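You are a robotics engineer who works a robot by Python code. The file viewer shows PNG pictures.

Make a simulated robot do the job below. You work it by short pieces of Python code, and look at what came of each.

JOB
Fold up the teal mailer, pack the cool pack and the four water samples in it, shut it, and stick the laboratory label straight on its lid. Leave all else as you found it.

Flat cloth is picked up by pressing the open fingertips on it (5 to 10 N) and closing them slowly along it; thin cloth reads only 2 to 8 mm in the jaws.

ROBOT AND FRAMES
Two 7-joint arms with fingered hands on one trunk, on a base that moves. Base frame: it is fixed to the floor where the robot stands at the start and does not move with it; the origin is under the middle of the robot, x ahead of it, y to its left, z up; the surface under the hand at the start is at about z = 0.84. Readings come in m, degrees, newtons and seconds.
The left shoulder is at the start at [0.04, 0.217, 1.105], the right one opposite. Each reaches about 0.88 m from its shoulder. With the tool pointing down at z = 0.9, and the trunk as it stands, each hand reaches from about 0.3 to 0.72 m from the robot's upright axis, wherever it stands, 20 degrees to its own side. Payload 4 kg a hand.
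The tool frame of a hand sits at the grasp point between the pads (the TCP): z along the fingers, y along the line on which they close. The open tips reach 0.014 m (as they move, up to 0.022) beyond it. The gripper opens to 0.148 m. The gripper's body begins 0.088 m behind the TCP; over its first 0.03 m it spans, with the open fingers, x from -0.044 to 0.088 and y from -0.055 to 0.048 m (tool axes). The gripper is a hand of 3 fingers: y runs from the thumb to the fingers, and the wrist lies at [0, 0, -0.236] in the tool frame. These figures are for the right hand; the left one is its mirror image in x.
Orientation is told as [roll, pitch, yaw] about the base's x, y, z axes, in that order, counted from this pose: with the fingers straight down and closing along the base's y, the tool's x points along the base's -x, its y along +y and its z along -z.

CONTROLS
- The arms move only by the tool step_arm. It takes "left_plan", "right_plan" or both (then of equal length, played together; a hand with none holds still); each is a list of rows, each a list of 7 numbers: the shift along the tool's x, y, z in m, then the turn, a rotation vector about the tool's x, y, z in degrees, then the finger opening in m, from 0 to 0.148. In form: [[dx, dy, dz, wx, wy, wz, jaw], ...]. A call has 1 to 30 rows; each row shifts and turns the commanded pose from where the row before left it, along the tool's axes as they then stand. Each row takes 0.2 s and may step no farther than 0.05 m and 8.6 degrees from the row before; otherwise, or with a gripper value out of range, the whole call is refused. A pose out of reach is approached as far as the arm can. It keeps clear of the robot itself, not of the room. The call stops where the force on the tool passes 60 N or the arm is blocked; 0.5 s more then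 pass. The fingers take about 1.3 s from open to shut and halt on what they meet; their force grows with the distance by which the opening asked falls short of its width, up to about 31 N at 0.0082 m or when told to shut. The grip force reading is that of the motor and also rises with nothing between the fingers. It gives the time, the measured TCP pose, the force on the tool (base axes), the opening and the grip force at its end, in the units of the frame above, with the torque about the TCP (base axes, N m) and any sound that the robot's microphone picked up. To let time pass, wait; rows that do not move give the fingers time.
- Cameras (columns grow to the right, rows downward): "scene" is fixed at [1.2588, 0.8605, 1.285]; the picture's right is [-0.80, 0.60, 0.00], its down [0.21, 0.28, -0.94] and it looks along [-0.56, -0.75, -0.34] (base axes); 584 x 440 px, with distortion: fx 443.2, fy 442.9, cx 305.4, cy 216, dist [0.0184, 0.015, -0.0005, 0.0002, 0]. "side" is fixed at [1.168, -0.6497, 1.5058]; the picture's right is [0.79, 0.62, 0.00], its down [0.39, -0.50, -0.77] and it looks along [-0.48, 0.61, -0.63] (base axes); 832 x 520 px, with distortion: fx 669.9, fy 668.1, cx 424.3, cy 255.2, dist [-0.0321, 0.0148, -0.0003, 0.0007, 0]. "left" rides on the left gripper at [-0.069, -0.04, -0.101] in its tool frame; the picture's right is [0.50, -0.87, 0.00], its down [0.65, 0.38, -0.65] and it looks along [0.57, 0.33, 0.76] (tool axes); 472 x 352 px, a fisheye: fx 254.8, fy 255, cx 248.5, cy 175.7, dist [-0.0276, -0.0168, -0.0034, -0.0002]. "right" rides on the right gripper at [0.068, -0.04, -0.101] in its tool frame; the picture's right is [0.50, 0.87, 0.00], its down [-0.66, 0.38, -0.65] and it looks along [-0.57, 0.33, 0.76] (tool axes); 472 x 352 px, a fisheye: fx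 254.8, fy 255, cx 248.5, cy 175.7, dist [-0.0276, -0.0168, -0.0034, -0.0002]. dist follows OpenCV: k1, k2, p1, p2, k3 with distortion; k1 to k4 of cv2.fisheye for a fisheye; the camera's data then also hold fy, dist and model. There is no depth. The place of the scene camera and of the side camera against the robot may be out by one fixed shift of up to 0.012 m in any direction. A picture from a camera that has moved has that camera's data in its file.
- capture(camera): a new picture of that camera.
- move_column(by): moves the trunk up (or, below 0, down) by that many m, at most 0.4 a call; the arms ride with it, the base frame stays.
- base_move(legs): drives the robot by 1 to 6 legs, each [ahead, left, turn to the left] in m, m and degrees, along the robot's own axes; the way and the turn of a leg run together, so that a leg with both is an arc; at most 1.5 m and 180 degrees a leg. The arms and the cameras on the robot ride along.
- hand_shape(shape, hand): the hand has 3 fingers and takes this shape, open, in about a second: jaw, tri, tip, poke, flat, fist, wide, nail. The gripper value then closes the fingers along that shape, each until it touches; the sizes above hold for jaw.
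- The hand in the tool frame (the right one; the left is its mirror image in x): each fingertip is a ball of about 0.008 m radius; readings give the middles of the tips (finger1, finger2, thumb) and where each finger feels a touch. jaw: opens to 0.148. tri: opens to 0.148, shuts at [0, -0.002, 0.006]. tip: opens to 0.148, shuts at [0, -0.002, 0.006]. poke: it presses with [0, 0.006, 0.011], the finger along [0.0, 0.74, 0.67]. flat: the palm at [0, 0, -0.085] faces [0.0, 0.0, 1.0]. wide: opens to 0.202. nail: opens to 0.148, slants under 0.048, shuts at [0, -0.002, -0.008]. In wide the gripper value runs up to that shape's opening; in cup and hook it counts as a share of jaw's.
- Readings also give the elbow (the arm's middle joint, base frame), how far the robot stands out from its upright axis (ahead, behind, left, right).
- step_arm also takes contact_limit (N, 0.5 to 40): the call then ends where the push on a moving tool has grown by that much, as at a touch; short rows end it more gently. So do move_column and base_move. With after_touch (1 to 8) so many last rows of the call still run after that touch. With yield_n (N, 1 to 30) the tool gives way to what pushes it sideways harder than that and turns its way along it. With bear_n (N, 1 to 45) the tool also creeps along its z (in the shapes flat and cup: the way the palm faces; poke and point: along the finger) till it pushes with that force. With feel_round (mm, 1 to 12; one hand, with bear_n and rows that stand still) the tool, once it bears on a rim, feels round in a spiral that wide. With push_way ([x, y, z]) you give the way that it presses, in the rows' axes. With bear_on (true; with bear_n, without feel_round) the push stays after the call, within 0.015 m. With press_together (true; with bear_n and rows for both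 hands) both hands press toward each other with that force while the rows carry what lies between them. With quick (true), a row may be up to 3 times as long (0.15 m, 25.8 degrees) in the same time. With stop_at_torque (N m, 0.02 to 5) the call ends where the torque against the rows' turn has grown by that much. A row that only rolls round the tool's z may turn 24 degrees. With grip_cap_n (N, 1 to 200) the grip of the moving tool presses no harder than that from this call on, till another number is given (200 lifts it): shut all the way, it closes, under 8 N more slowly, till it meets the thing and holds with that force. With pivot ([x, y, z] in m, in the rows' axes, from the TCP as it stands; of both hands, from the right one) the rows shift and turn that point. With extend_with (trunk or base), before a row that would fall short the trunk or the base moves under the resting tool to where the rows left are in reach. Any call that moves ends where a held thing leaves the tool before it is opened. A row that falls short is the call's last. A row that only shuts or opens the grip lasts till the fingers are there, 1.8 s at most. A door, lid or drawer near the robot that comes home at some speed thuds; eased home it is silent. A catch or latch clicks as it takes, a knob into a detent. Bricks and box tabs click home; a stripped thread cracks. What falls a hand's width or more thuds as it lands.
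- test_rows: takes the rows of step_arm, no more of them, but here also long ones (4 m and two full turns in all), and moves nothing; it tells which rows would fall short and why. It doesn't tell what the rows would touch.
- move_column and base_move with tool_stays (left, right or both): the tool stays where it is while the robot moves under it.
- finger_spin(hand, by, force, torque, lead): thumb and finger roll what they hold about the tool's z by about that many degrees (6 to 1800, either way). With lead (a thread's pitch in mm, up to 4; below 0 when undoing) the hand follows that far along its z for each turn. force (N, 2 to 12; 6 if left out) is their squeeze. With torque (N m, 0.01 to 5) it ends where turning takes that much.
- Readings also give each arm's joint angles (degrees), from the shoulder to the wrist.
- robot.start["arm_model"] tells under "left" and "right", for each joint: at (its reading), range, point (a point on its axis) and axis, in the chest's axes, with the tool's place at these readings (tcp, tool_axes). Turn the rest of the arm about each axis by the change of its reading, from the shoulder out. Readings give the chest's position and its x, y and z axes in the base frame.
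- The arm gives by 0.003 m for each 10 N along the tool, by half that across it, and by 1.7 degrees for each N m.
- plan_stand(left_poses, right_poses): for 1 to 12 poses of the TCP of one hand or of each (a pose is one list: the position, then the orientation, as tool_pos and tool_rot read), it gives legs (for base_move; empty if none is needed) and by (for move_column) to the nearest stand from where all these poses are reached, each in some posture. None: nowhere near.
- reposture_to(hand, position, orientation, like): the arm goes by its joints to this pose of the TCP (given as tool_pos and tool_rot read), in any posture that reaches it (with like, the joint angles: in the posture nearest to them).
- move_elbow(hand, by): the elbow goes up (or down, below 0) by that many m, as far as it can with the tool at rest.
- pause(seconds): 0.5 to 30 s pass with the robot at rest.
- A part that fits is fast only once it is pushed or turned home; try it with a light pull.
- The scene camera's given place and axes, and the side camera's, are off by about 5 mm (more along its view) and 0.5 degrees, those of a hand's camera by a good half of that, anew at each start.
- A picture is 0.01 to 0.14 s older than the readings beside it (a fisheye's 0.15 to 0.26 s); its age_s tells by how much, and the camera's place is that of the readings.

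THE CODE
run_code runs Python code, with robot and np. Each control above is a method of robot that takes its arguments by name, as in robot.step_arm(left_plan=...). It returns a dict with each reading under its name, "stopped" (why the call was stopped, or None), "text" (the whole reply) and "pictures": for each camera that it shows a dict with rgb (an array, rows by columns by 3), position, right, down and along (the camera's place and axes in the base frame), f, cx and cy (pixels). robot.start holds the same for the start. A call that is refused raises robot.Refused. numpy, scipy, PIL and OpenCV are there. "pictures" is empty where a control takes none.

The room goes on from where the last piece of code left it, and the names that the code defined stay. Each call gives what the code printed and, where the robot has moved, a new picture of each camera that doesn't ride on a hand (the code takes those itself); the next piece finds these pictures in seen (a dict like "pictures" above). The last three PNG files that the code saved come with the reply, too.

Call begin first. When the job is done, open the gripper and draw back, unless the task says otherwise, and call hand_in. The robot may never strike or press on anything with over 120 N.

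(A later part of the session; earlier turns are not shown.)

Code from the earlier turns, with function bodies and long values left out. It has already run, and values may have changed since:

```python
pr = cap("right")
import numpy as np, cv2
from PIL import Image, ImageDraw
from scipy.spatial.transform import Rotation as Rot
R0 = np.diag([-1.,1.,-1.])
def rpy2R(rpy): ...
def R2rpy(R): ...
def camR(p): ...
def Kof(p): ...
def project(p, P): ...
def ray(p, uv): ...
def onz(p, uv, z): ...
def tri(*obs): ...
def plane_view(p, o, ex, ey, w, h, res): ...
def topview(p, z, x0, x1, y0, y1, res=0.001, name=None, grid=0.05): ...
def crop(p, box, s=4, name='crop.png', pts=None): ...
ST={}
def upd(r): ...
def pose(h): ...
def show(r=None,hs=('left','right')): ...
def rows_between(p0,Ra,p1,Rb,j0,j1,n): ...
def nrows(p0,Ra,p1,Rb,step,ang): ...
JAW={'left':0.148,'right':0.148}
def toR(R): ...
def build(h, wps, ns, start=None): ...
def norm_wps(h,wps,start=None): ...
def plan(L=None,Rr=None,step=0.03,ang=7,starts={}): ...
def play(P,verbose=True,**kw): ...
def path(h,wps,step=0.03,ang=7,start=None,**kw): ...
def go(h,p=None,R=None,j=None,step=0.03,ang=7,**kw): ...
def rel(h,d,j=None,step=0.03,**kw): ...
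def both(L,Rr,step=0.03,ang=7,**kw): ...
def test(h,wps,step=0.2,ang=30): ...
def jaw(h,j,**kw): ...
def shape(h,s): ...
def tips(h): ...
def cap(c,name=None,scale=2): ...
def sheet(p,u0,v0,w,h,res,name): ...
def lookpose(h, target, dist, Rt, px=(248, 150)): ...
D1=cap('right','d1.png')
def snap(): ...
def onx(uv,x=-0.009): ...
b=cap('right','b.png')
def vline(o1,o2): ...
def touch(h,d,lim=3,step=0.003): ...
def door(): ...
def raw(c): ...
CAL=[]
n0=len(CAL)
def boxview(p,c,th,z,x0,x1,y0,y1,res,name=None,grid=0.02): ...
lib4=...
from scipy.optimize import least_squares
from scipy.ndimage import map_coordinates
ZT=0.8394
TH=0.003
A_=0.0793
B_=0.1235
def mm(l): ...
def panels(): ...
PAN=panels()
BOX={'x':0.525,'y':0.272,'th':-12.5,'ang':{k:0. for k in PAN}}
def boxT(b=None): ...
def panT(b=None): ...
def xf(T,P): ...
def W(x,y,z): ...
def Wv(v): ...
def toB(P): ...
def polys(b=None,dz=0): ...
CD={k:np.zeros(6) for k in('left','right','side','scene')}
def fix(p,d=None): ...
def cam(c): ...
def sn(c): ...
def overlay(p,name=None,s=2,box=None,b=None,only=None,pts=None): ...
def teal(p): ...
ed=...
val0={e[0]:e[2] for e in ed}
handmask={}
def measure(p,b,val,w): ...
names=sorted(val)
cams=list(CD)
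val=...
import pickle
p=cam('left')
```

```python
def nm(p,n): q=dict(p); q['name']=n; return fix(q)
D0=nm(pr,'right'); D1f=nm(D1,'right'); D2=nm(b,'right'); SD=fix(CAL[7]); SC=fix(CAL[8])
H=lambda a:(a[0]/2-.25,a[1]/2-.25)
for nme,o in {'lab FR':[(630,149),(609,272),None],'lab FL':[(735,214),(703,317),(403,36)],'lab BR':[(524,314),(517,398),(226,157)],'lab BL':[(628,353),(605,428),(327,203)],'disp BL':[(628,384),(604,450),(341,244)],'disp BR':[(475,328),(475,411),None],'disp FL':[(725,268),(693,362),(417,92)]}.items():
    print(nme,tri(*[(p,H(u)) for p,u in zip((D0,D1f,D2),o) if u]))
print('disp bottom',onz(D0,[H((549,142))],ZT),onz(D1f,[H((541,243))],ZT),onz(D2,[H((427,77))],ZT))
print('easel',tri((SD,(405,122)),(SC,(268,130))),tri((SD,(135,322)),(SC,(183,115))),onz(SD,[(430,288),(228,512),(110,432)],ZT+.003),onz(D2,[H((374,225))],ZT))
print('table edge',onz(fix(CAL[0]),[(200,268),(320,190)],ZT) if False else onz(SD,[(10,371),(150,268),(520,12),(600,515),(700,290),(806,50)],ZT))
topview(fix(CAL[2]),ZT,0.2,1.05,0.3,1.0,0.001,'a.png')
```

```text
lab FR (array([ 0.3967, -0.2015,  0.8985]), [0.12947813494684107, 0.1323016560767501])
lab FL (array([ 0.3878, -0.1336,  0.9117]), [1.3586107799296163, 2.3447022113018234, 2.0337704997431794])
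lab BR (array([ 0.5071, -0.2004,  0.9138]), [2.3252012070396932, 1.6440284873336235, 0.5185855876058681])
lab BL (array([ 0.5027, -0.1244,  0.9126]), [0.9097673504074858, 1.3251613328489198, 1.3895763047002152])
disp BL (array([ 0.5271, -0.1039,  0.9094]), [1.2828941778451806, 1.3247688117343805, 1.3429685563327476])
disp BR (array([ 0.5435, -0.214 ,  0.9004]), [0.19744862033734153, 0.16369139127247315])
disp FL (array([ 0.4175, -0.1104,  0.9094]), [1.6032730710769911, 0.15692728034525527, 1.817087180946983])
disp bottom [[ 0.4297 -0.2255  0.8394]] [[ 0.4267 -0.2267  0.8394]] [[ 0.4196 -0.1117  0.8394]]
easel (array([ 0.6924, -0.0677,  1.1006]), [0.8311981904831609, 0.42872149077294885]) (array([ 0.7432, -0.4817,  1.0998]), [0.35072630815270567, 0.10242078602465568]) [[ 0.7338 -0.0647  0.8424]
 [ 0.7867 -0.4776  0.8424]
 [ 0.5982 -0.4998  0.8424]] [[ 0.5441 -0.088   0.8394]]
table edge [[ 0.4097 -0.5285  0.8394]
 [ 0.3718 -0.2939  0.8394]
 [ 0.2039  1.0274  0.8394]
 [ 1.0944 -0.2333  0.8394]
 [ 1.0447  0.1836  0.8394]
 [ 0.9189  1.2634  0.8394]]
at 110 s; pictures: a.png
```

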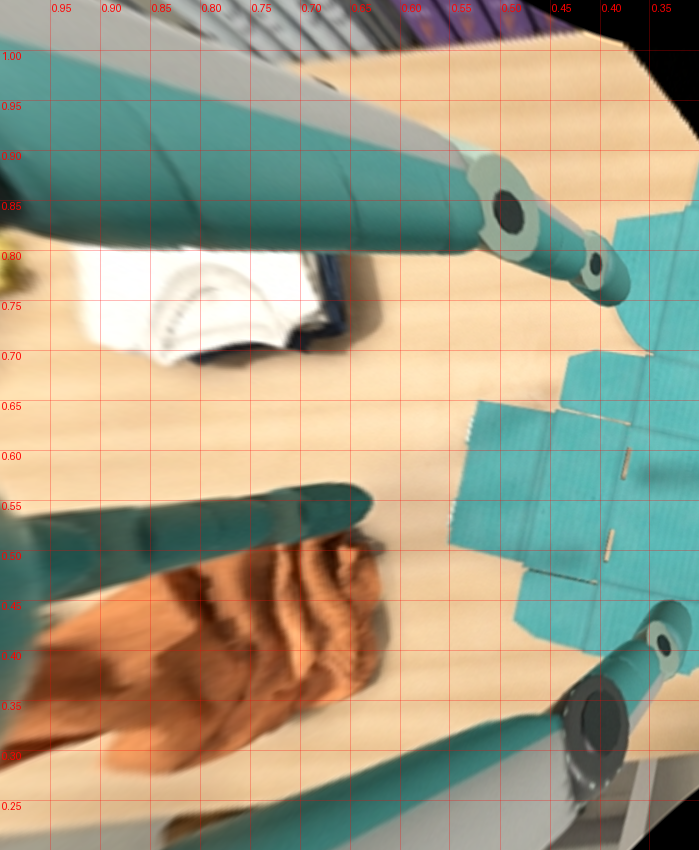

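```python
lib5 = r'''
FJ={'jaw':{0.0:[(.040,-.037),(.018,-.009),(.005,.006)],0.03:[(.055,-.040),(.034,-.011),(.023,.006)],0.08:[(.067,-.047),(.055,-.013),(.048,.006)],0.148:[(.068,-.047),(.081,-.014),(.082,.006)]},
    'nail':{0.0:[(.050,-.039),(.028,-.010),(.006,-.008)],0.046:[(.066,-.047),(.052,-.012),(.031,-.008)],0.08:[(.067,-.047),(.055,-.013),(.048,.006)],0.148:[(.068,-.047),(.081,-.014),(.082,.006)]},
    'wide':{0.0:[(.040,-.037),(.018,-.009),(.005,.006)],0.08:[(.067,-.047),(.055,-.013),(.048,.006)],0.148:[(.068,-.047),(.081,-.014),(.082,.006)],0.202:[(.076,-.054),(.098,-.028),(.109,-.012)]}}
def fdir(h,f):
    s=1 if h=='right' else -1
    return np.array({'f1':[.866*s,.5,0],'f2':[-.866*s,.5,0],'th':[0,-1,0]}[f])
def fjoints(j,sh='jaw'):
    t=FJ[sh if sh in FJ else 'jaw']; ks=sorted(t); A=np.array([t[k] for k in ks])
    return np.array([(.036,-.095)]+[[np.interp(j,ks,A[:,i,c]) for c in (0,1)] for i in range(3)])
def tiploc(h,f,j,sh='jaw'):
    r,z=fjoints(j,sh)[-1]; return fdir(h,f)*r+np.array([0,0,z])
def spheres(h,p,R,j,sh='jaw'):
    P=[];r=[];n=[]; J=fjoints(j,sh)
    for f in('f1','f2','th'):
        Q=J[:,:1]*fdir(h,f)+J[:,1:]*np.array([0,0,1.])
        for k,(rad,m) in enumerate([(.011,7),(.010,5),(.0088,4)]):
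            for t in np.linspace(0,1,m): P.append(Q[k]*(1-t)+Q[k+1]*t); r.append(rad); n.append(f+('p','m','d')[k])
    for a in np.arange(0,6.28,0.785):
        for z in(-.106,-.125): P.append([.032*np.cos(a),.032*np.sin(a),z]); r.append(.018); n.append('palm')
    P.append([0,0,-.105]); r.append(.018); n.append('palm')
    for z,rad in((-.15,.036),(-.18,.04),(-.21,.045),(-.24,.055)): P.append([0,0,z]); r.append(rad); n.append('wrist')
    s=1 if h=='right' else -1
    P.append([.075*s,-.044,-.11]); r.append(.022); n.append('cam')
    return p+np.array(P)@R.T,np.array(r),np.array(n)
def poly_dist(Q,poly):
    a=poly; b=np.roll(poly,-1,0); e=b-a; d=Q[:,None,:2]-a; t=np.clip((d*e).sum(-1)/(e*e).sum(-1),0,1)
    de=np.linalg.norm(d-t[...,None]*e,axis=-1).min(1); cr=e[:,0]*d[...,1]-e[:,1]*d[...,0]
    de[(cr>=0).all(1)|(cr<=0).all(1)]=0
    return np.hypot(de,Q[:,2])-TH/2
def obox(c,th,half):
    T=np.eye(4); T[:3,:3]=Rot.from_euler('z',th,degrees=True).as_matrix(); T[:3,3]=c; return (np.linalg.inv(T),np.array(half))
OBS={'table':obox([0.655,0.36,ZT-0.02],7.1,[0.36,0.91,0.02]),'disp':obox([0.47,-0.165,0.875],5,[0.078,0.06,0.038]),
     'orange':obox([0.41,0.76,0.88],0,[0.12,0.145,0.06]),'shirts':obox([0.81,0.78,0.86],0,[0.12,0.125,0.03]),'ebase':obox([0.665,-0.283,0.84],7,[0.10,0.21,0.005])}
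_c=np.array([(0.6924+0.7432+0.5441+0.5982)/4,(-0.0677-0.4817-0.088-0.4998)/4,0.971]); _T=np.eye(4)
_T[:3,:3]=Rot.from_euler('z',7,degrees=True).as_matrix()@Rot.from_euler('y',29.6,degrees=True).as_matrix(); _T[:3,3]=_c
OBS['easel']=(np.linalg.inv(_T),np.array([0.004,0.21,0.152]))
OBS['gusset']=obox([0.68,-0.275,0.90],7,[0.06,0.135,0.06])
def clear(h,p,R,j,sh='jaw',b=None,other=None,thr=0.012,pr=True):
    P,r,n=spheres(h,np.array(p,float),toR(R),j,sh); T=panT(b); out={}
    for k in PAN:
        d=poly_dist(xf(np.linalg.inv(T[k]),P),PAN[k][3])-r; i=d.argmin(); out[k]=(d[i],n[i])
    for k,(Ti,hf) in OBS.items():
        q=np.abs(xf(Ti,P))-hf; d=np.linalg.norm(np.maximum(q,0),axis=1)+np.minimum(q.max(1),0)-r; i=d.argmin(); out[k]=(d[i],n[i])
    o='left' if h=='right' else 'right'
    if other is None: other=(*pose(o),ST[o+'_gripper_width'],ST[o+'_shape'])
    if other is not False:
        P2,r2,n2=spheres(o,*other); d=np.linalg.norm(P[:,None]-P2,axis=-1)-r[:,None]-r2; i,k=np.unravel_index(d.argmin(),d.shape); out['other']=(d[i,k],n[i]+'/'+n2[k])
    s=' '.join('%s:%.0f(%s)'%(k,v[0]*1000,v[1]) for k,v in out.items() if v[0]<(thr if k!='other' else 0.05))
    if pr: print('  clear',s)
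    return out
def orient(h,f,az,tilt=0,lean_az=None,box=True):
    # finger f lies toward azimuth az (deg; box frame if box); the wrist leans by tilt toward lean_az (default az)
    o=BOX['th'] if box else 0; d=R0@fdir(h,f); yaw=az+o-np.degrees(np.arctan2(d[1],d[0]))
    la=np.radians((az if lean_az is None else lean_az)+o); ax=np.array([-np.sin(la),np.cos(la),0])
    return Rot.from_rotvec(ax*np.radians(tilt)).as_matrix()@rpy2R([0,0,yaw])
def at(h,f,tip,R,j,sh='jaw'): return np.array(tip)-R@tiploc(h,f,j,sh)
def press(h,n=12,rows=4,on=True):
    r=upd(robot.step_arm(**{h+'_plan':[[0,0,0,0,0,0,JAW[h]]]*rows},bear_n=n,bear_on=on)); show(r,(h,)); return r
def btips(h): return np.round(toB(tips(h))*1000,1).tolist()
def bF(h): return np.round(boxT()[:3,:3].T@np.array(ST[h+'_contact_force']),1).tolist()
def views(name='v.png',cams=('side','scene'),c=None,ov=True,half=0.3,sz=620):
    ims=[]; c=W(0,0,0.05) if c is None else np.array(c)
    for k in cams:
        p=cam(k)
        if k in('left','right'):
            s=sz*0.75/352; im=overlay(p,None,s,only=None if ov else [])
        else:
            u,v=project(p,c)[0]; w=half*p['f']/np.linalg.norm(c-p['position']); bx=tuple(int(x) for x in(u-w,v-w*.75,u+w,v+w*.75))
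            im=overlay(p,None,sz/(bx[2]-bx[0]),bx,only=None if ov else [])
        LAST[k]=p; ims.append(im.resize((sz,int(sz*.75))))
    n=len(ims); cols=min(n,2); out=Image.new('RGB',(sz*cols,int(sz*.75)*((n+1)//2)))
    for i,im in enumerate(ims): out.paste(im,(sz*(i%2),int(sz*.75)*(i//2)))
    out.save(name)
LAST={}
ALL=('side','scene','left','right')
'''
open('lib5.py','w').write(lib5); exec(lib5)
rel('left',[0,0,0.06],verbose=False); shape('left','jaw')
RL=rpy2R([0,0,108])
r=path('left',[([0.5,0.35,0.96],[0,0,50],0.07),(W(0,0.0,0.05),RL,0.07),(W(0,0.0,0.02),RL,0.07)])
press('left',14,8); print(ST['left_touch'],door())
shape('right','nail')
Rr=orient('right','th',-90,5); j=0.04
pt=at('right','th',W(0,-0.289,0.03),Rr,j,'nail'); clear('right',pt,Rr,j,'nail',thr=0.05)
r=path('right',[(pt+[0,0,0.08],Rr,j),(pt,Rr,j)]); print(btips('right'))
views(cams=ALL)
```

```text
left pos [0.5242, 0.2707, 0.862] rot [0.0, -0.1, 108.1] F [-0.2, -0.3, 0.4] w 0.0694 g 0.0
   left_touch [[-0.0376, 0.0218, 0.0156], [0.0382, 0.0205, 0.0146], None]
left pos [0.5256, 0.2703, 0.8584] rot [0.2, -0.1, 108.0] F [-0.5, 1.8, 14.8] w 0.0704 g 0.0
[[-0.0376, 0.0218, 0.0156], [0.0382, 0.0205, 0.0146], None] 0.145
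  clear sideR:43(f1m) spR:38(f1m) inR:22(f1d) table:21(thd) disp:42(thp)
   left_touch [[-0.038, 0.0206, 0.0148], [0.0377, 0.02, 0.0152], None]
right pos [0.4709, 0.0135, 0.8636] rot [5.0, -0.1, -12.0] F [-0.5, 0.6, 0.2] w 0.045 g 0.0
[[-22.2, -248.4, 34.1], [25.4, -248.1, 34.1], [2.2, -293.0, 26.0]]
at 122 s; pictures: scene, side, v.png
```

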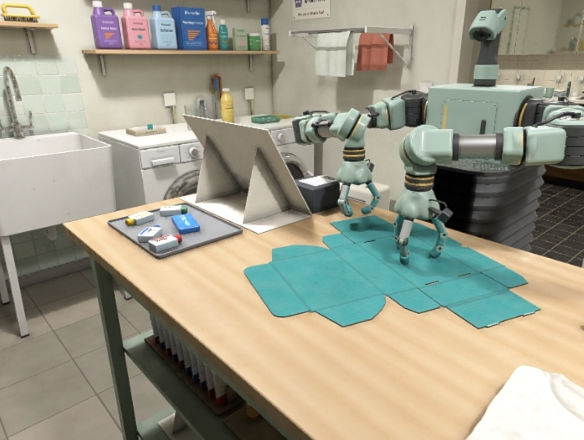

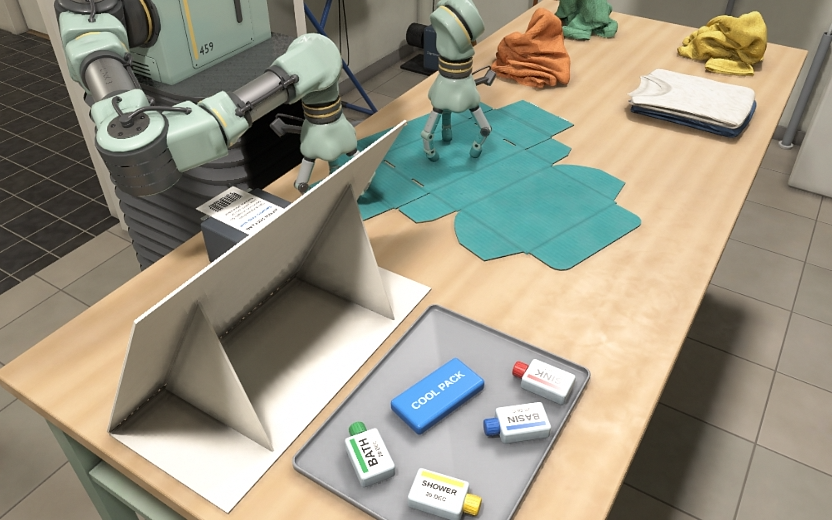

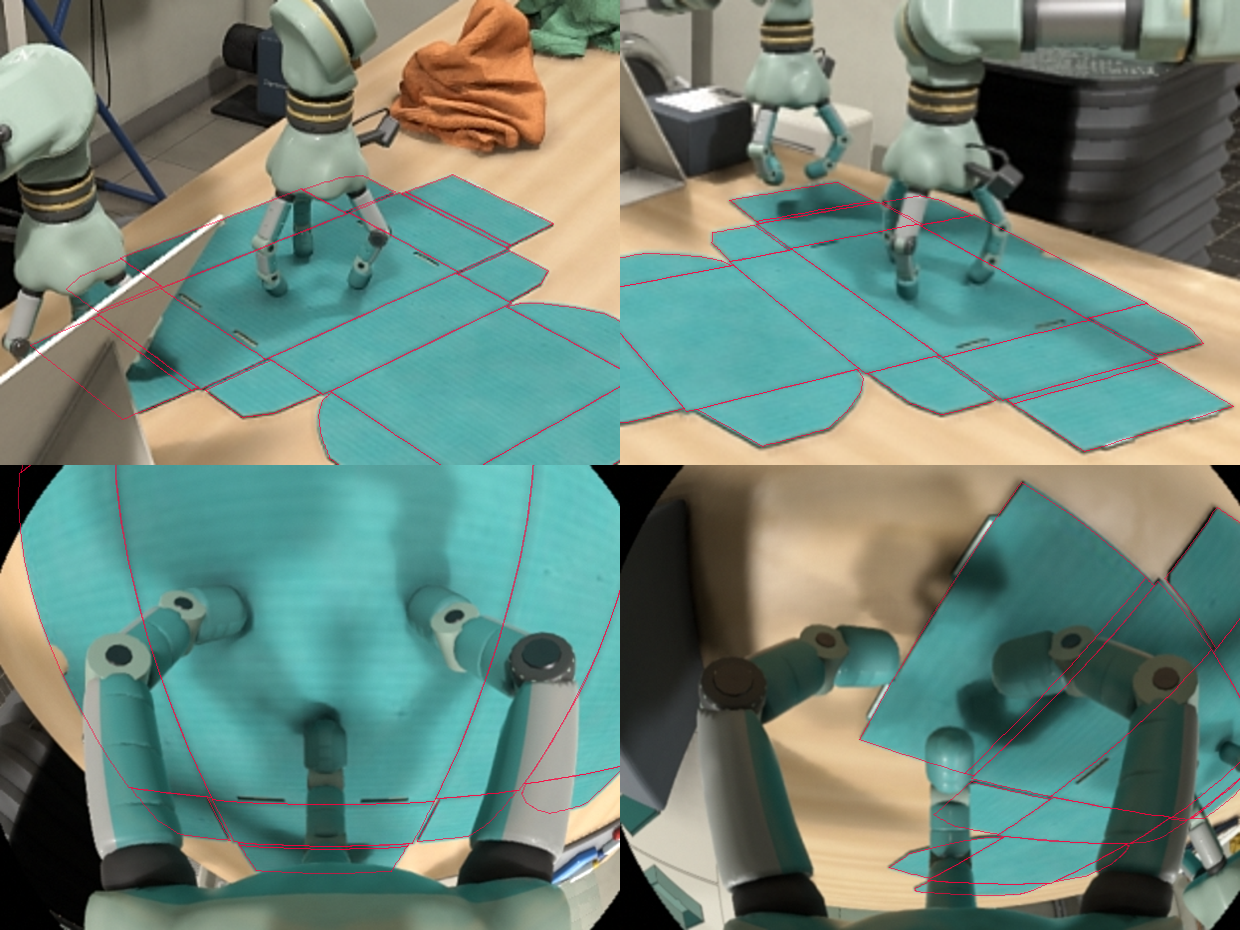

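```python
jaw('right',0.04); print(btips('right'),ST['right_elbow'])
def still(h,n=3):
    r=upd(robot.step_arm(**{h+'_plan':[[0,0,0,0,0,0,JAW[h]]]*n})); return r
def st(h,r=None):
    if r is not None and r.get('stopped'): print('STOP:',r['stopped'][:110])
    if r is not None:
        for k in r:
            if 'sound' in k or 'heard' in k: print('   SOUND',r[k])
    tc=r.get(h+'_touch') if r is not None else None
    print(h,'tips',btips(h),'F',bF(h),'touch',None if tc is None else [None if t is None else np.round(toB(pose(h)[0]+pose(h)[1]@t)[0]*1000,1).tolist() for t in tc])
r=rel('right',[0,0,-0.025],step=0.003,contact_limit=2,verbose=False); st('right',r)
r=still('right'); st('right',r)
for i in range(7):
    d=pose('right')[1].T@Wv([0,0.002,0])
    r=upd(robot.step_arm(right_plan=[[*d,0,0,0,0.04]]+[[0,0,0,0,0,0,0.04]]*3)); st('right',r)
    if bF('right')[1]<-4: break
crop(cam('right'),(60,40,440,260),3,'a.png')
```

```text
left_touch [[-0.0374, 0.0202, 0.0149], [0.0375, 0.0206, 0.0149], None]
right pos [0.4704, 0.0136, 0.8617] rot [5.0, -0.1, -12.0] F [0.5, 0.1, 0.3] w 0.0389 g 0.0
[[-22.3, -247.5, 30.9], [25.8, -247.0, 31.7], [1.6, -289.1, 27.3]] [0.4085, -0.2775, 1.0534]
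STOP: stopped in row 9 (right hand): the force on the tool changed by as much as was asked; the commanded pose now l
right tips [[-21.4, -246.3, 11.5], [26.7, -245.9, 12.3], [2.5, -288.0, 7.9]] F [-0.6, -0.6, 0.9] touch [[-20.7, -252.1, 3.1], None, None]
right tips [[-21.9, -245.4, 12.0], [27.8, -245.4, 12.8], [2.0, -287.1, 8.4]] F [1.0, -0.4, 0.1] touch [[-20.5, -250.7, 4.9], None, None]
right tips [[-22.8, -244.8, 12.5], [26.9, -244.8, 13.3], [1.0, -286.5, 8.9]] F [-0.6, -0.0, -0.8] touch None
right tips [[-22.9, -242.5, 12.0], [27.6, -242.4, 12.7], [1.8, -284.1, 8.3]] F [0.4, -0.2, -0.7] touch None
right tips [[-23.8, -239.6, 12.0], [26.7, -239.5, 12.7], [0.8, -281.2, 8.3]] F [0.0, -0.2, 0.0] touch None
right tips [[-23.3, -239.2, 11.7], [27.2, -239.1, 12.4], [1.4, -280.8, 8.0]] F [0.0, 0.0, -0.2] touch None
right tips [[-22.8, -237.2, 12.4], [27.7, -237.1, 13.1], [2.1, -279.2, 9.7]] F [0.2, -2.3, 0.1] touch [None, None, [2.7, -273.9, 2.8]]
right tips [[-22.6, -237.2, 12.9], [27.9, -237.3, 13.5], [1.6, -280.2, 9.4]] F [-1.3, -6.3, 1.0] touch [None, None, [3.3, -274.0, 2.9]]
at 134 s; pictures: scene, side, a.png
```

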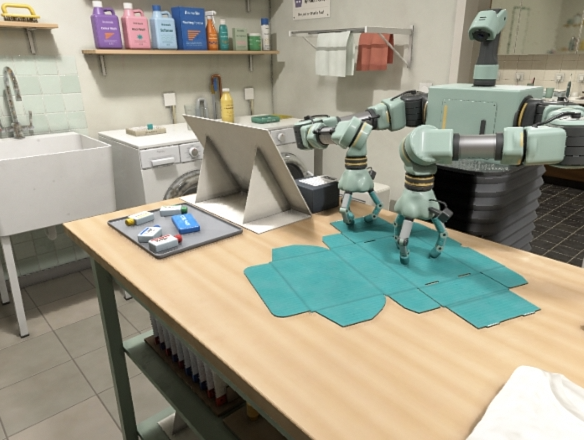

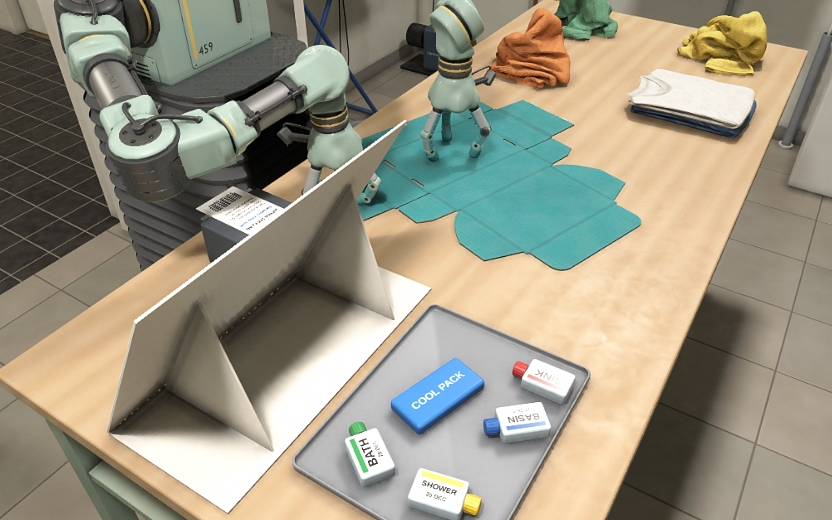

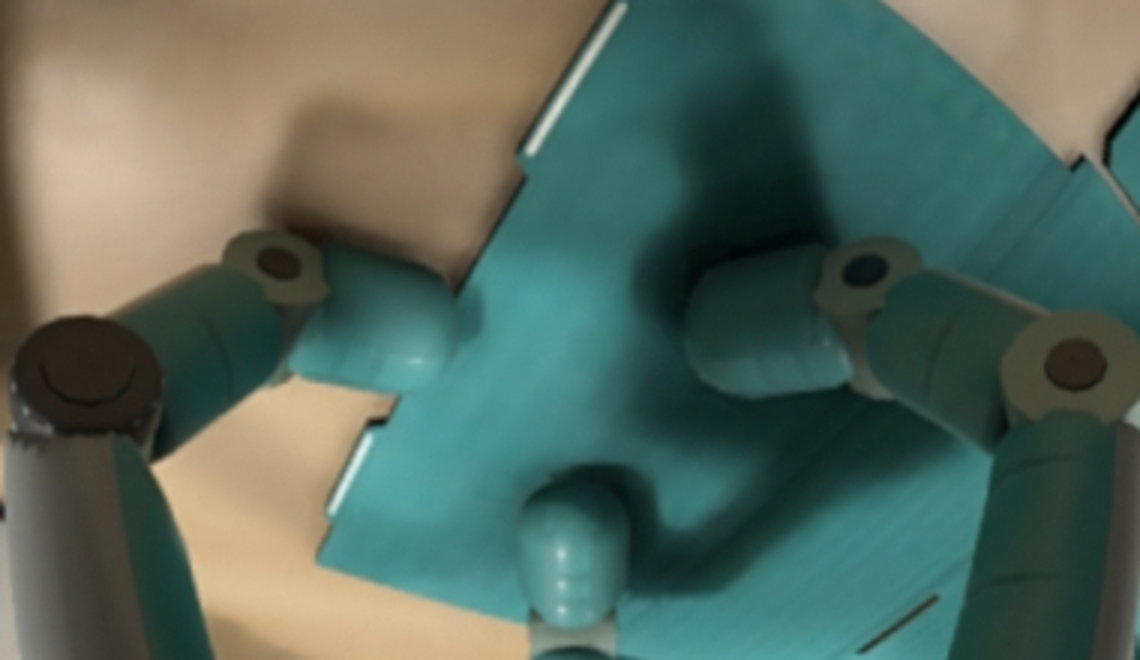

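```python
def dmove(h,ds,hold=3,**kw):
    R=pose(h)[1]; rows=[[*(R.T@Wv(d)),0,0,0,JAW[h]] for d in ds]+[[0,0,0,0,0,0,JAW[h]]]*hold
    r=upd(robot.step_arm(**{h+'_plan':rows},**kw)); st(h,r); return r
def arc_d(R,a0,a1,n,sgn=1):
    a=np.radians(np.linspace(a0,a1,n+1)); return [[0,sgn*R*(np.cos(a[i])-np.cos(a[i+1])),R*(np.sin(a[i+1])-np.sin(a[i]))] for i in range(n)]
dmove('right',arc_d(0.15,0,2,3))
dmove('right',arc_d(0.15,2,6,3))
crop(cam('right'),(60,40,440,260),3,'a.png')
```

```text
right tips [[-22.0, -236.3, 16.2], [28.5, -236.3, 16.8], [2.1, -277.3, 12.9]] F [1.3, -6.4, 0.0] touch [None, None, [3.7, -271.9, 5.7]]
right tips [[-23.7, -236.2, 27.9], [26.8, -236.3, 28.5], [0.5, -277.9, 25.6]] F [-0.6, -8.1, 0.2] touch [None, None, [2.0, -272.1, 18.2]]
at 136 s; pictures: scene, side, a.png
```

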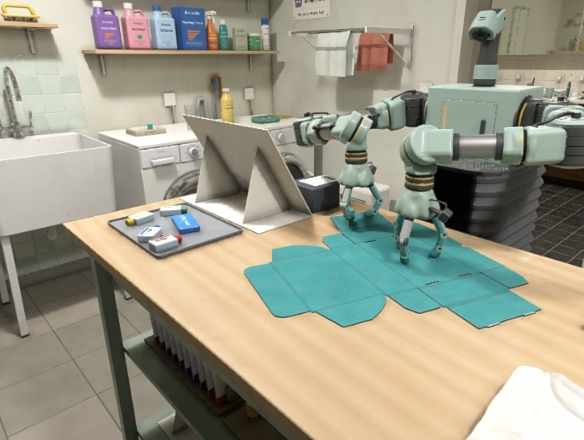

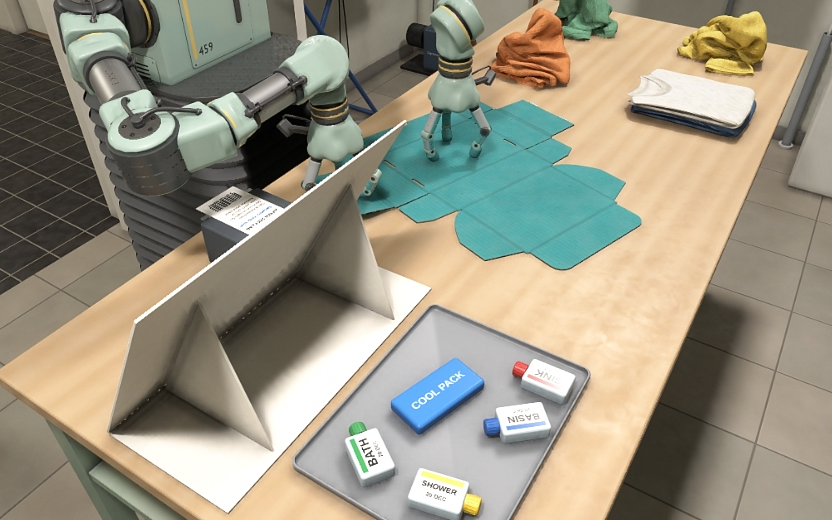

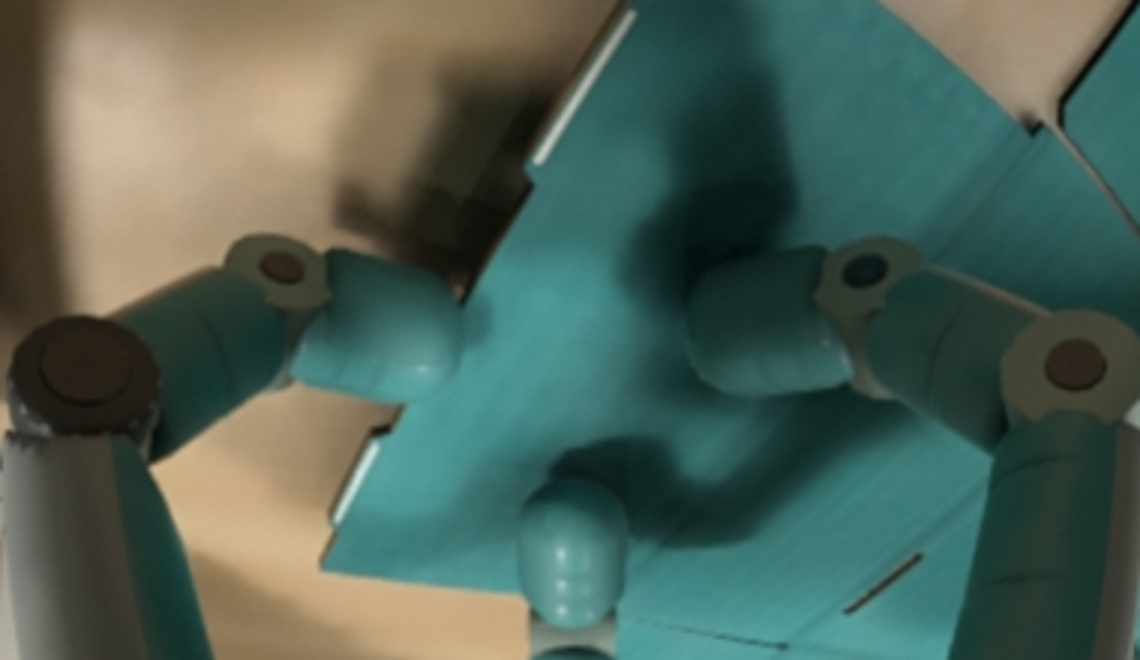

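```python
for a0,a1 in [(6,14),(14,24),(24,34),(34,45)]:
    r=dmove('right',arc_d(0.149,a0,a1,4))
    t=toB(tips('right'))[2]; print('   radius',np.hypot(t[1]+B_,t[2]),np.degrees(np.arctan2(t[2],-t[1]-B_)))
    if r.get('right_touch') is None: break
BOX['ang']['sideR']=a1
views(cams=ALL)
```

```text
right tips [[-22.4, -231.6, 48.2], [28.1, -231.6, 48.9], [2.9, -272.1, 46.3]] F [0.8, -2.8, 0.2] touch [None, None, [2.8, -266.1, 38.4]]
   radius 0.15563931017007468 17.311481722392287
right tips [[-24.6, -220.7, 72.3], [25.9, -220.6, 73.0], [-0.0, -262.4, 69.6]] F [-0.3, -0.3, -0.6] touch None
   radius 0.15537918770120684 26.60816777704739
at 140 s; pictures: scene, side, v.png
```

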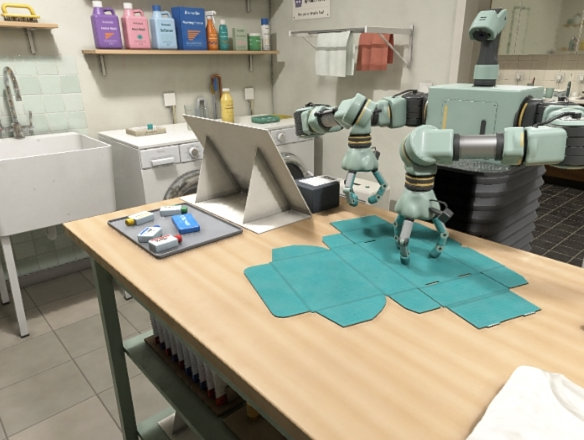

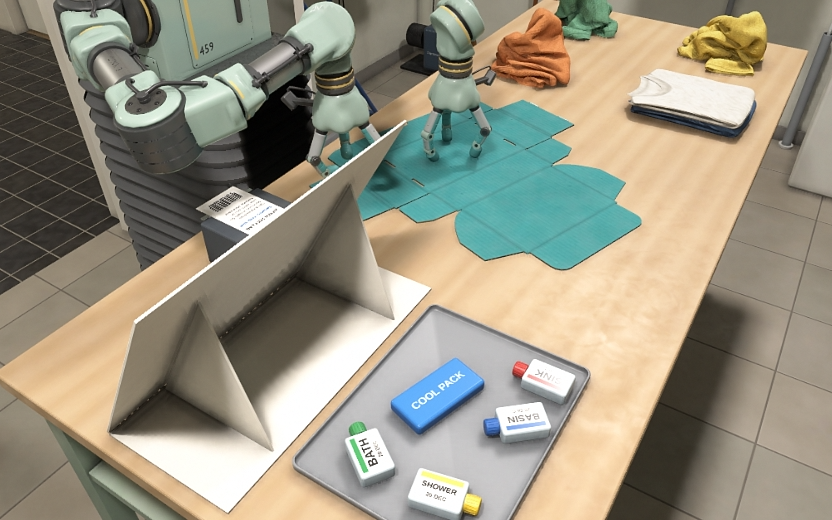

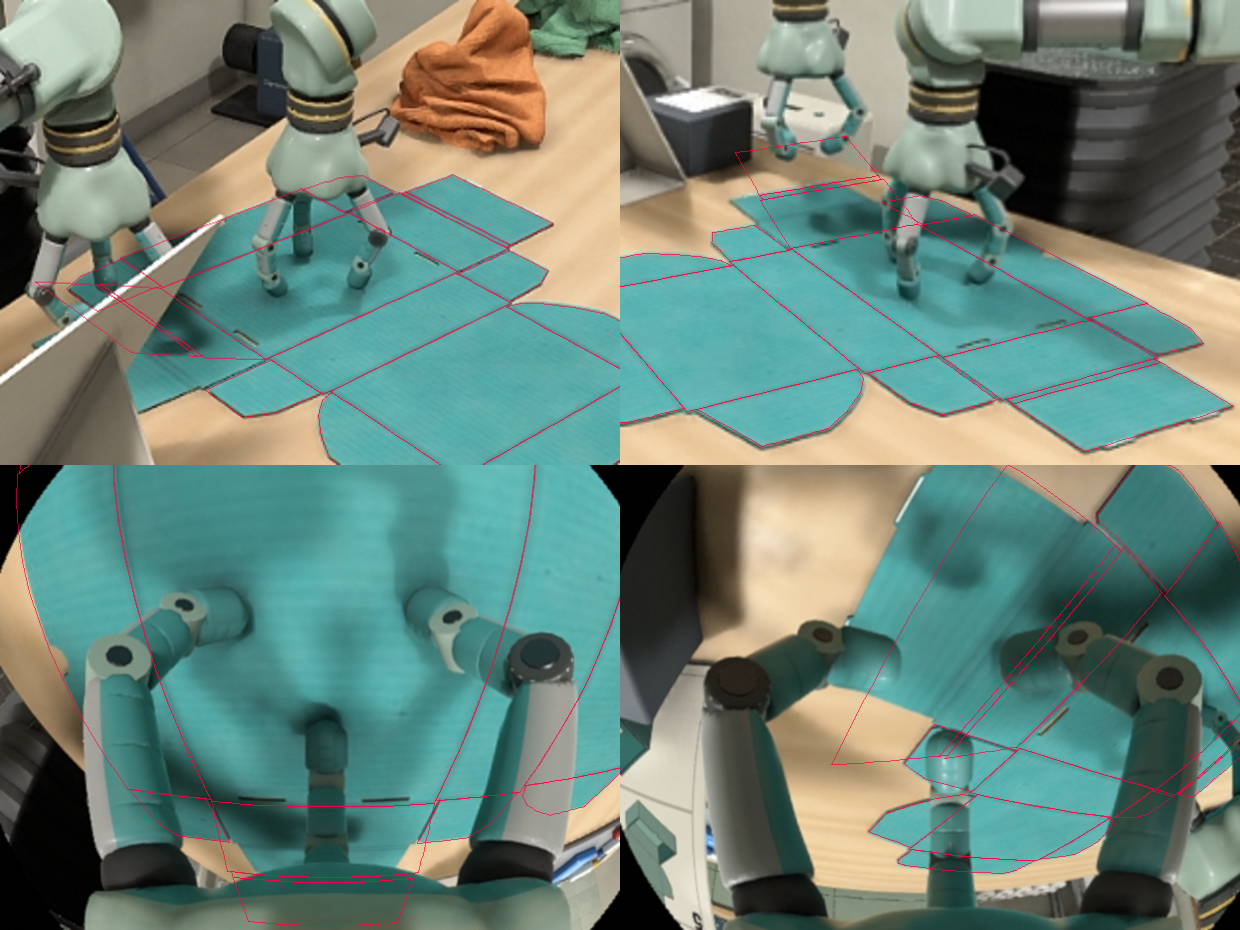

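```python
BOX['ang']['sideR']=0
r=rel('left',[0,0,0.015],verbose=False)
RL=orient('left','f2',-105); print(R2rpy(RL))
pL=W(0.028,0.045,0.022)
r=go('left',pL,RL,0.07); r=rel('left',[0,0,-0.003],verbose=False); press('left',22,8); st('left')
Rr=orient('right','f1',180,8); j=0.04; print(R2rpy(Rr))
for ph in (0,30,60):
    b_=dict(BOX,ang=dict(BOX['ang'],front=ph)); a_=np.radians(ph)
    clear('right',at('right','f1',W(-A_-0.0727*np.cos(a_)-0.006,-0.045,0.0727*np.sin(a_)+0.0085),Rr,j,'nail'),Rr,j,'nail',b=b_)
pt=at('right','f1',W(-0.166,-0.045,0.025),Rr,j,'nail')
r=path('right',[(pose('right')[0]+[0,0,0.02],),(pt+[0,0,0.06],Rr,j),(pt,Rr,j)]); st('right',still('right'))
views(cams=ALL)
```

```text
[ 0.      0.     93.0338]
left pos [0.5605, 0.306, 0.8632] rot [0.2, -0.1, 92.8] F [-0.2, 1.0, -0.3] w 0.0695 g 0.0
   left_touch [[-0.0376, 0.0213, 0.0147], [0.0377, 0.0194, 0.015], None]
left pos [0.5604, 0.3064, 0.8575] rot [0.4, 0.0, 92.9] F [-1.0, 1.9, 22.9] w 0.07 g 0.0
left tips [[-1.3, 75.9, 12.0], [17.9, 3.8, 12.3], [70.6, 56.2, 11.5]] F [-1.4, 1.7, 22.9] touch None
[-4.0197 -6.9225 18.2771]
  clear front:-1(f1d) table:-1(f1m)
  clear front:-1(f1d)
  clear front:-1(f1d) other:43(f2p/palm)
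   left_touch [[-0.0392, 0.0201, 0.0152], [0.0376, 0.0207, 0.0148], None]
right pos [0.3787, 0.2534, 0.8588] rot [-4.2, -6.7, 18.3] F [-0.6, 0.2, -1.3] w 0.0397 g 0.1
right tips [[-166.9, -45.5, 23.1], [-123.8, -20.0, 29.7], [-125.2, -69.3, 30.0]] F [0.3, 0.2, 0.9] touch None
at 149 s; pictures: scene, side, v.png
```

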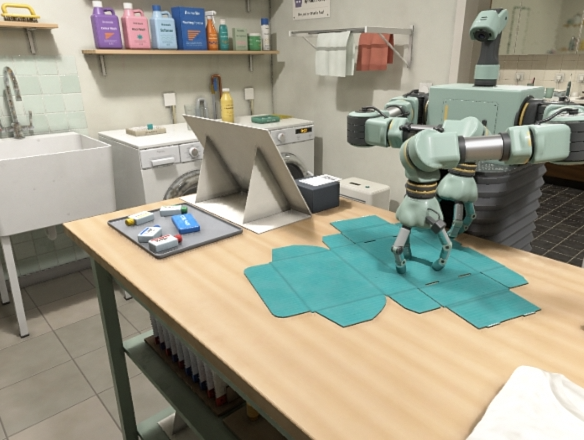

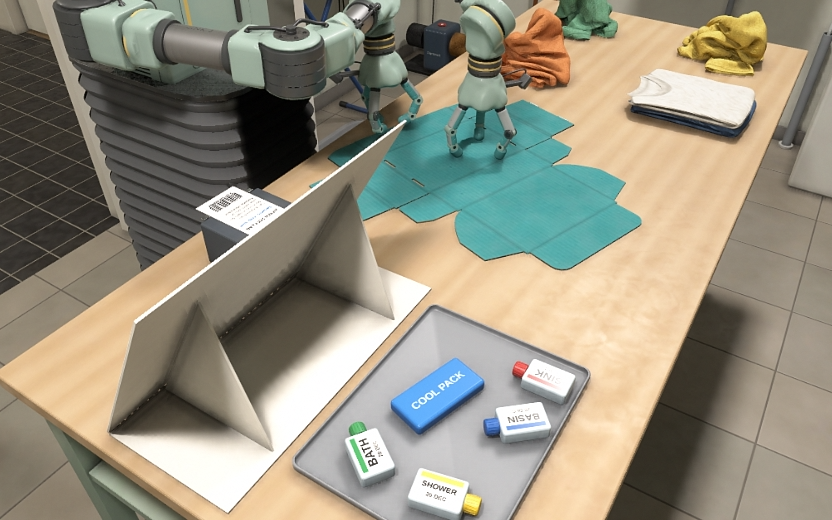

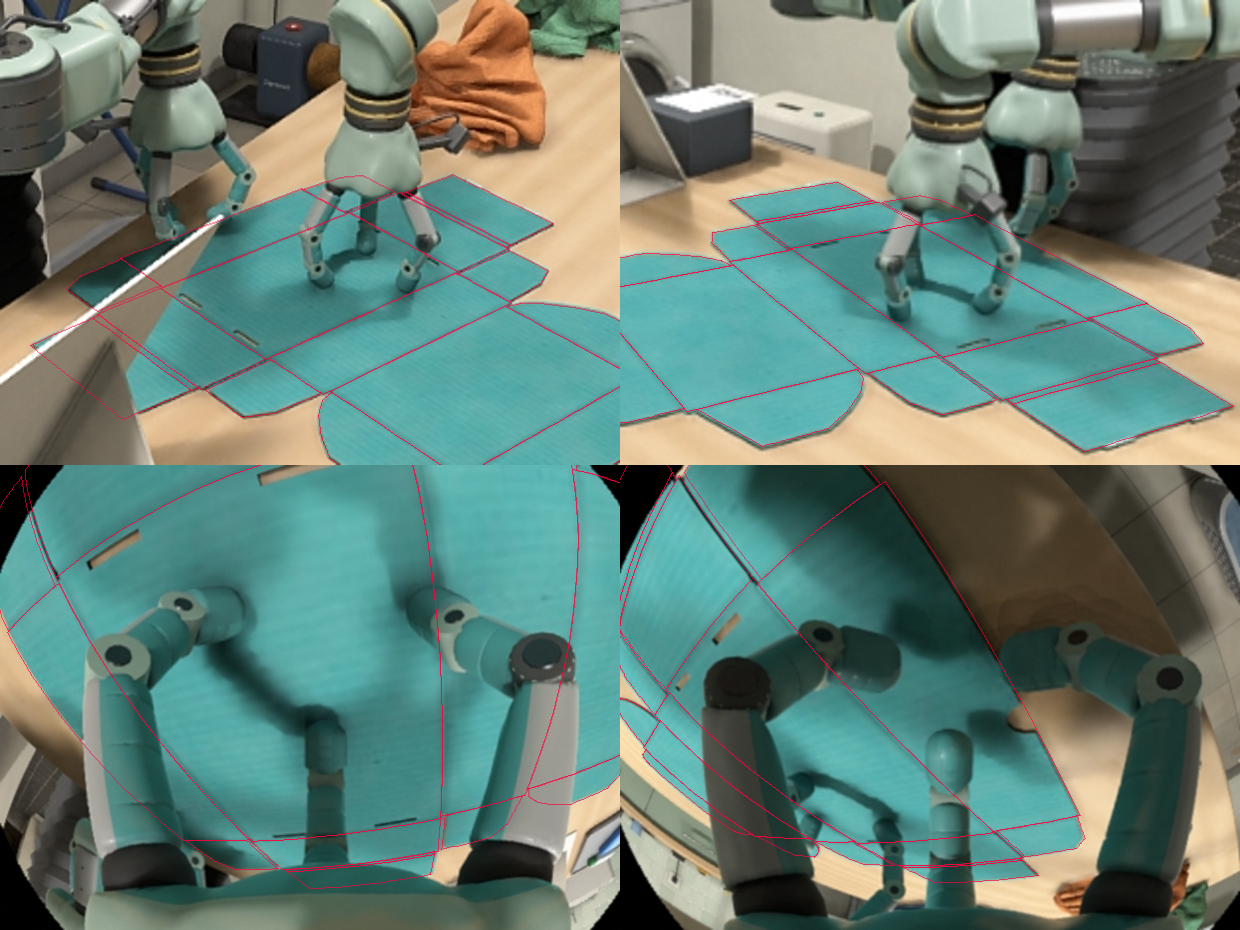

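```python
FI={'f1':0,'f2':1,'th':2}
def polar(h,f,c,out):
    t=toB(tips(h))[FI[f]]-c; a=t@out; return np.hypot(a,t[2]),np.degrees(np.arctan2(t[2],a))
def nail_engage(h,f,out,F=5):
    out=np.array(out,float)
    r=rel(h,[0,0,-0.03],step=0.003,contact_limit=2,verbose=False); r=still(h); st(h,r)
    for i in range(12):
        r=dmove(h,[-out*0.002],hold=3)
        if np.dot(bF(h),out)>F: return True
    return False
def nail_arc(h,f,c,out,R,angs,F=5):
    out=np.array(out,float); c=np.array(c,float); up=np.array([0,0,1.])
    for a0,a1 in zip(angs[:-1],angs[1:]):
        n=max(2,int(R*np.radians(a1-a0)/0.003)); a=np.radians(np.linspace(a0,a1,n+1)); P=R*(np.cos(a)[:,None]*out+np.sin(a)[:,None]*up)
        am=np.radians((a0+a1)/2); way=pose(h)[1].T@Wv(-(np.cos(am)*out+np.sin(am)*up))
        r=dmove(h,np.diff(P,axis=0),hold=2,bear_n=F,push_way=[float(x) for x in way])
        print('    polar',np.round(polar(h,f,c,out),4))
        if not r.get(h+'_touch') or r[h+'_touch'][FI[f]] is None: return False
    return True
if nail_engage('right','f1',[-1,0,0]):
    print(nail_arc('right','f1',[-A_,0,0.0015],[-1,0,0],0.0727,[0,6,16,28,40,52,64]))
BOX['ang']['front']=60
views(cams=ALL)
```

```text
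right tips [[-166.5, -45.5, 8.9], [-123.6, -20.5, 15.0], [-125.0, -69.8, 15.3]] F [0.6, -0.5, 0.0] touch None
right tips [[-166.9, -45.0, 9.3], [-122.4, -20.6, 14.7], [-123.8, -69.9, 14.9]] F [-0.4, -0.8, -0.9] touch None
right tips [[-163.4, -43.6, 8.6], [-120.6, -19.5, 14.9], [-122.2, -68.8, 15.3]] F [-0.1, 0.3, 1.0] touch [[-162.9, -44.5, 0.7], None, None]
right tips [[-159.6, -43.8, 8.4], [-116.9, -19.7, 14.7], [-118.5, -69.0, 15.1]] F [0.1, -0.2, -0.1] touch None
right tips [[-158.1, -45.1, 8.3], [-115.4, -20.8, 14.7], [-116.8, -70.1, 14.9]] F [-0.7, -0.2, 2.0] touch [[-158.0, -46.1, 0.8], None, None]
right tips [[-157.9, -46.1, 8.3], [-113.8, -20.7, 15.2], [-115.2, -70.0, 15.4]] F [-1.9, -0.2, 1.1] touch [[-152.6, -45.6, 4.1], None, None]
right tips [[-157.5, -42.9, 10.0], [-113.2, -19.3, 15.7], [-114.7, -68.7, 15.9]] F [-3.4, 0.3, 2.4] touch [[-152.0, -44.3, 4.0], None, None]
right tips [[-158.5, -45.0, 8.6], [-112.8, -19.6, 14.8], [-114.1, -68.9, 15.1]] F [-6.9, -1.3, 2.5] touch [[-152.4, -45.1, 3.3], None, None]
right tips [[-156.6, -44.5, 14.6], [-111.7, -19.9, 22.1], [-113.1, -69.2, 22.4]] F [-5.8, 0.3, -1.0] touch [[-151.3, -45.5, 7.7], None, None]
    polar [0.0784 9.6139]
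right tips [[-143.8, -44.6, 28.2], [-100.8, -20.4, 33.8], [-102.3, -69.7, 34.1]] F [-0.0, 0.5, 0.3] touch None
    polar [ 0.0698 22.4437]
False
at 161 s; pictures: scene, side, v.png
```

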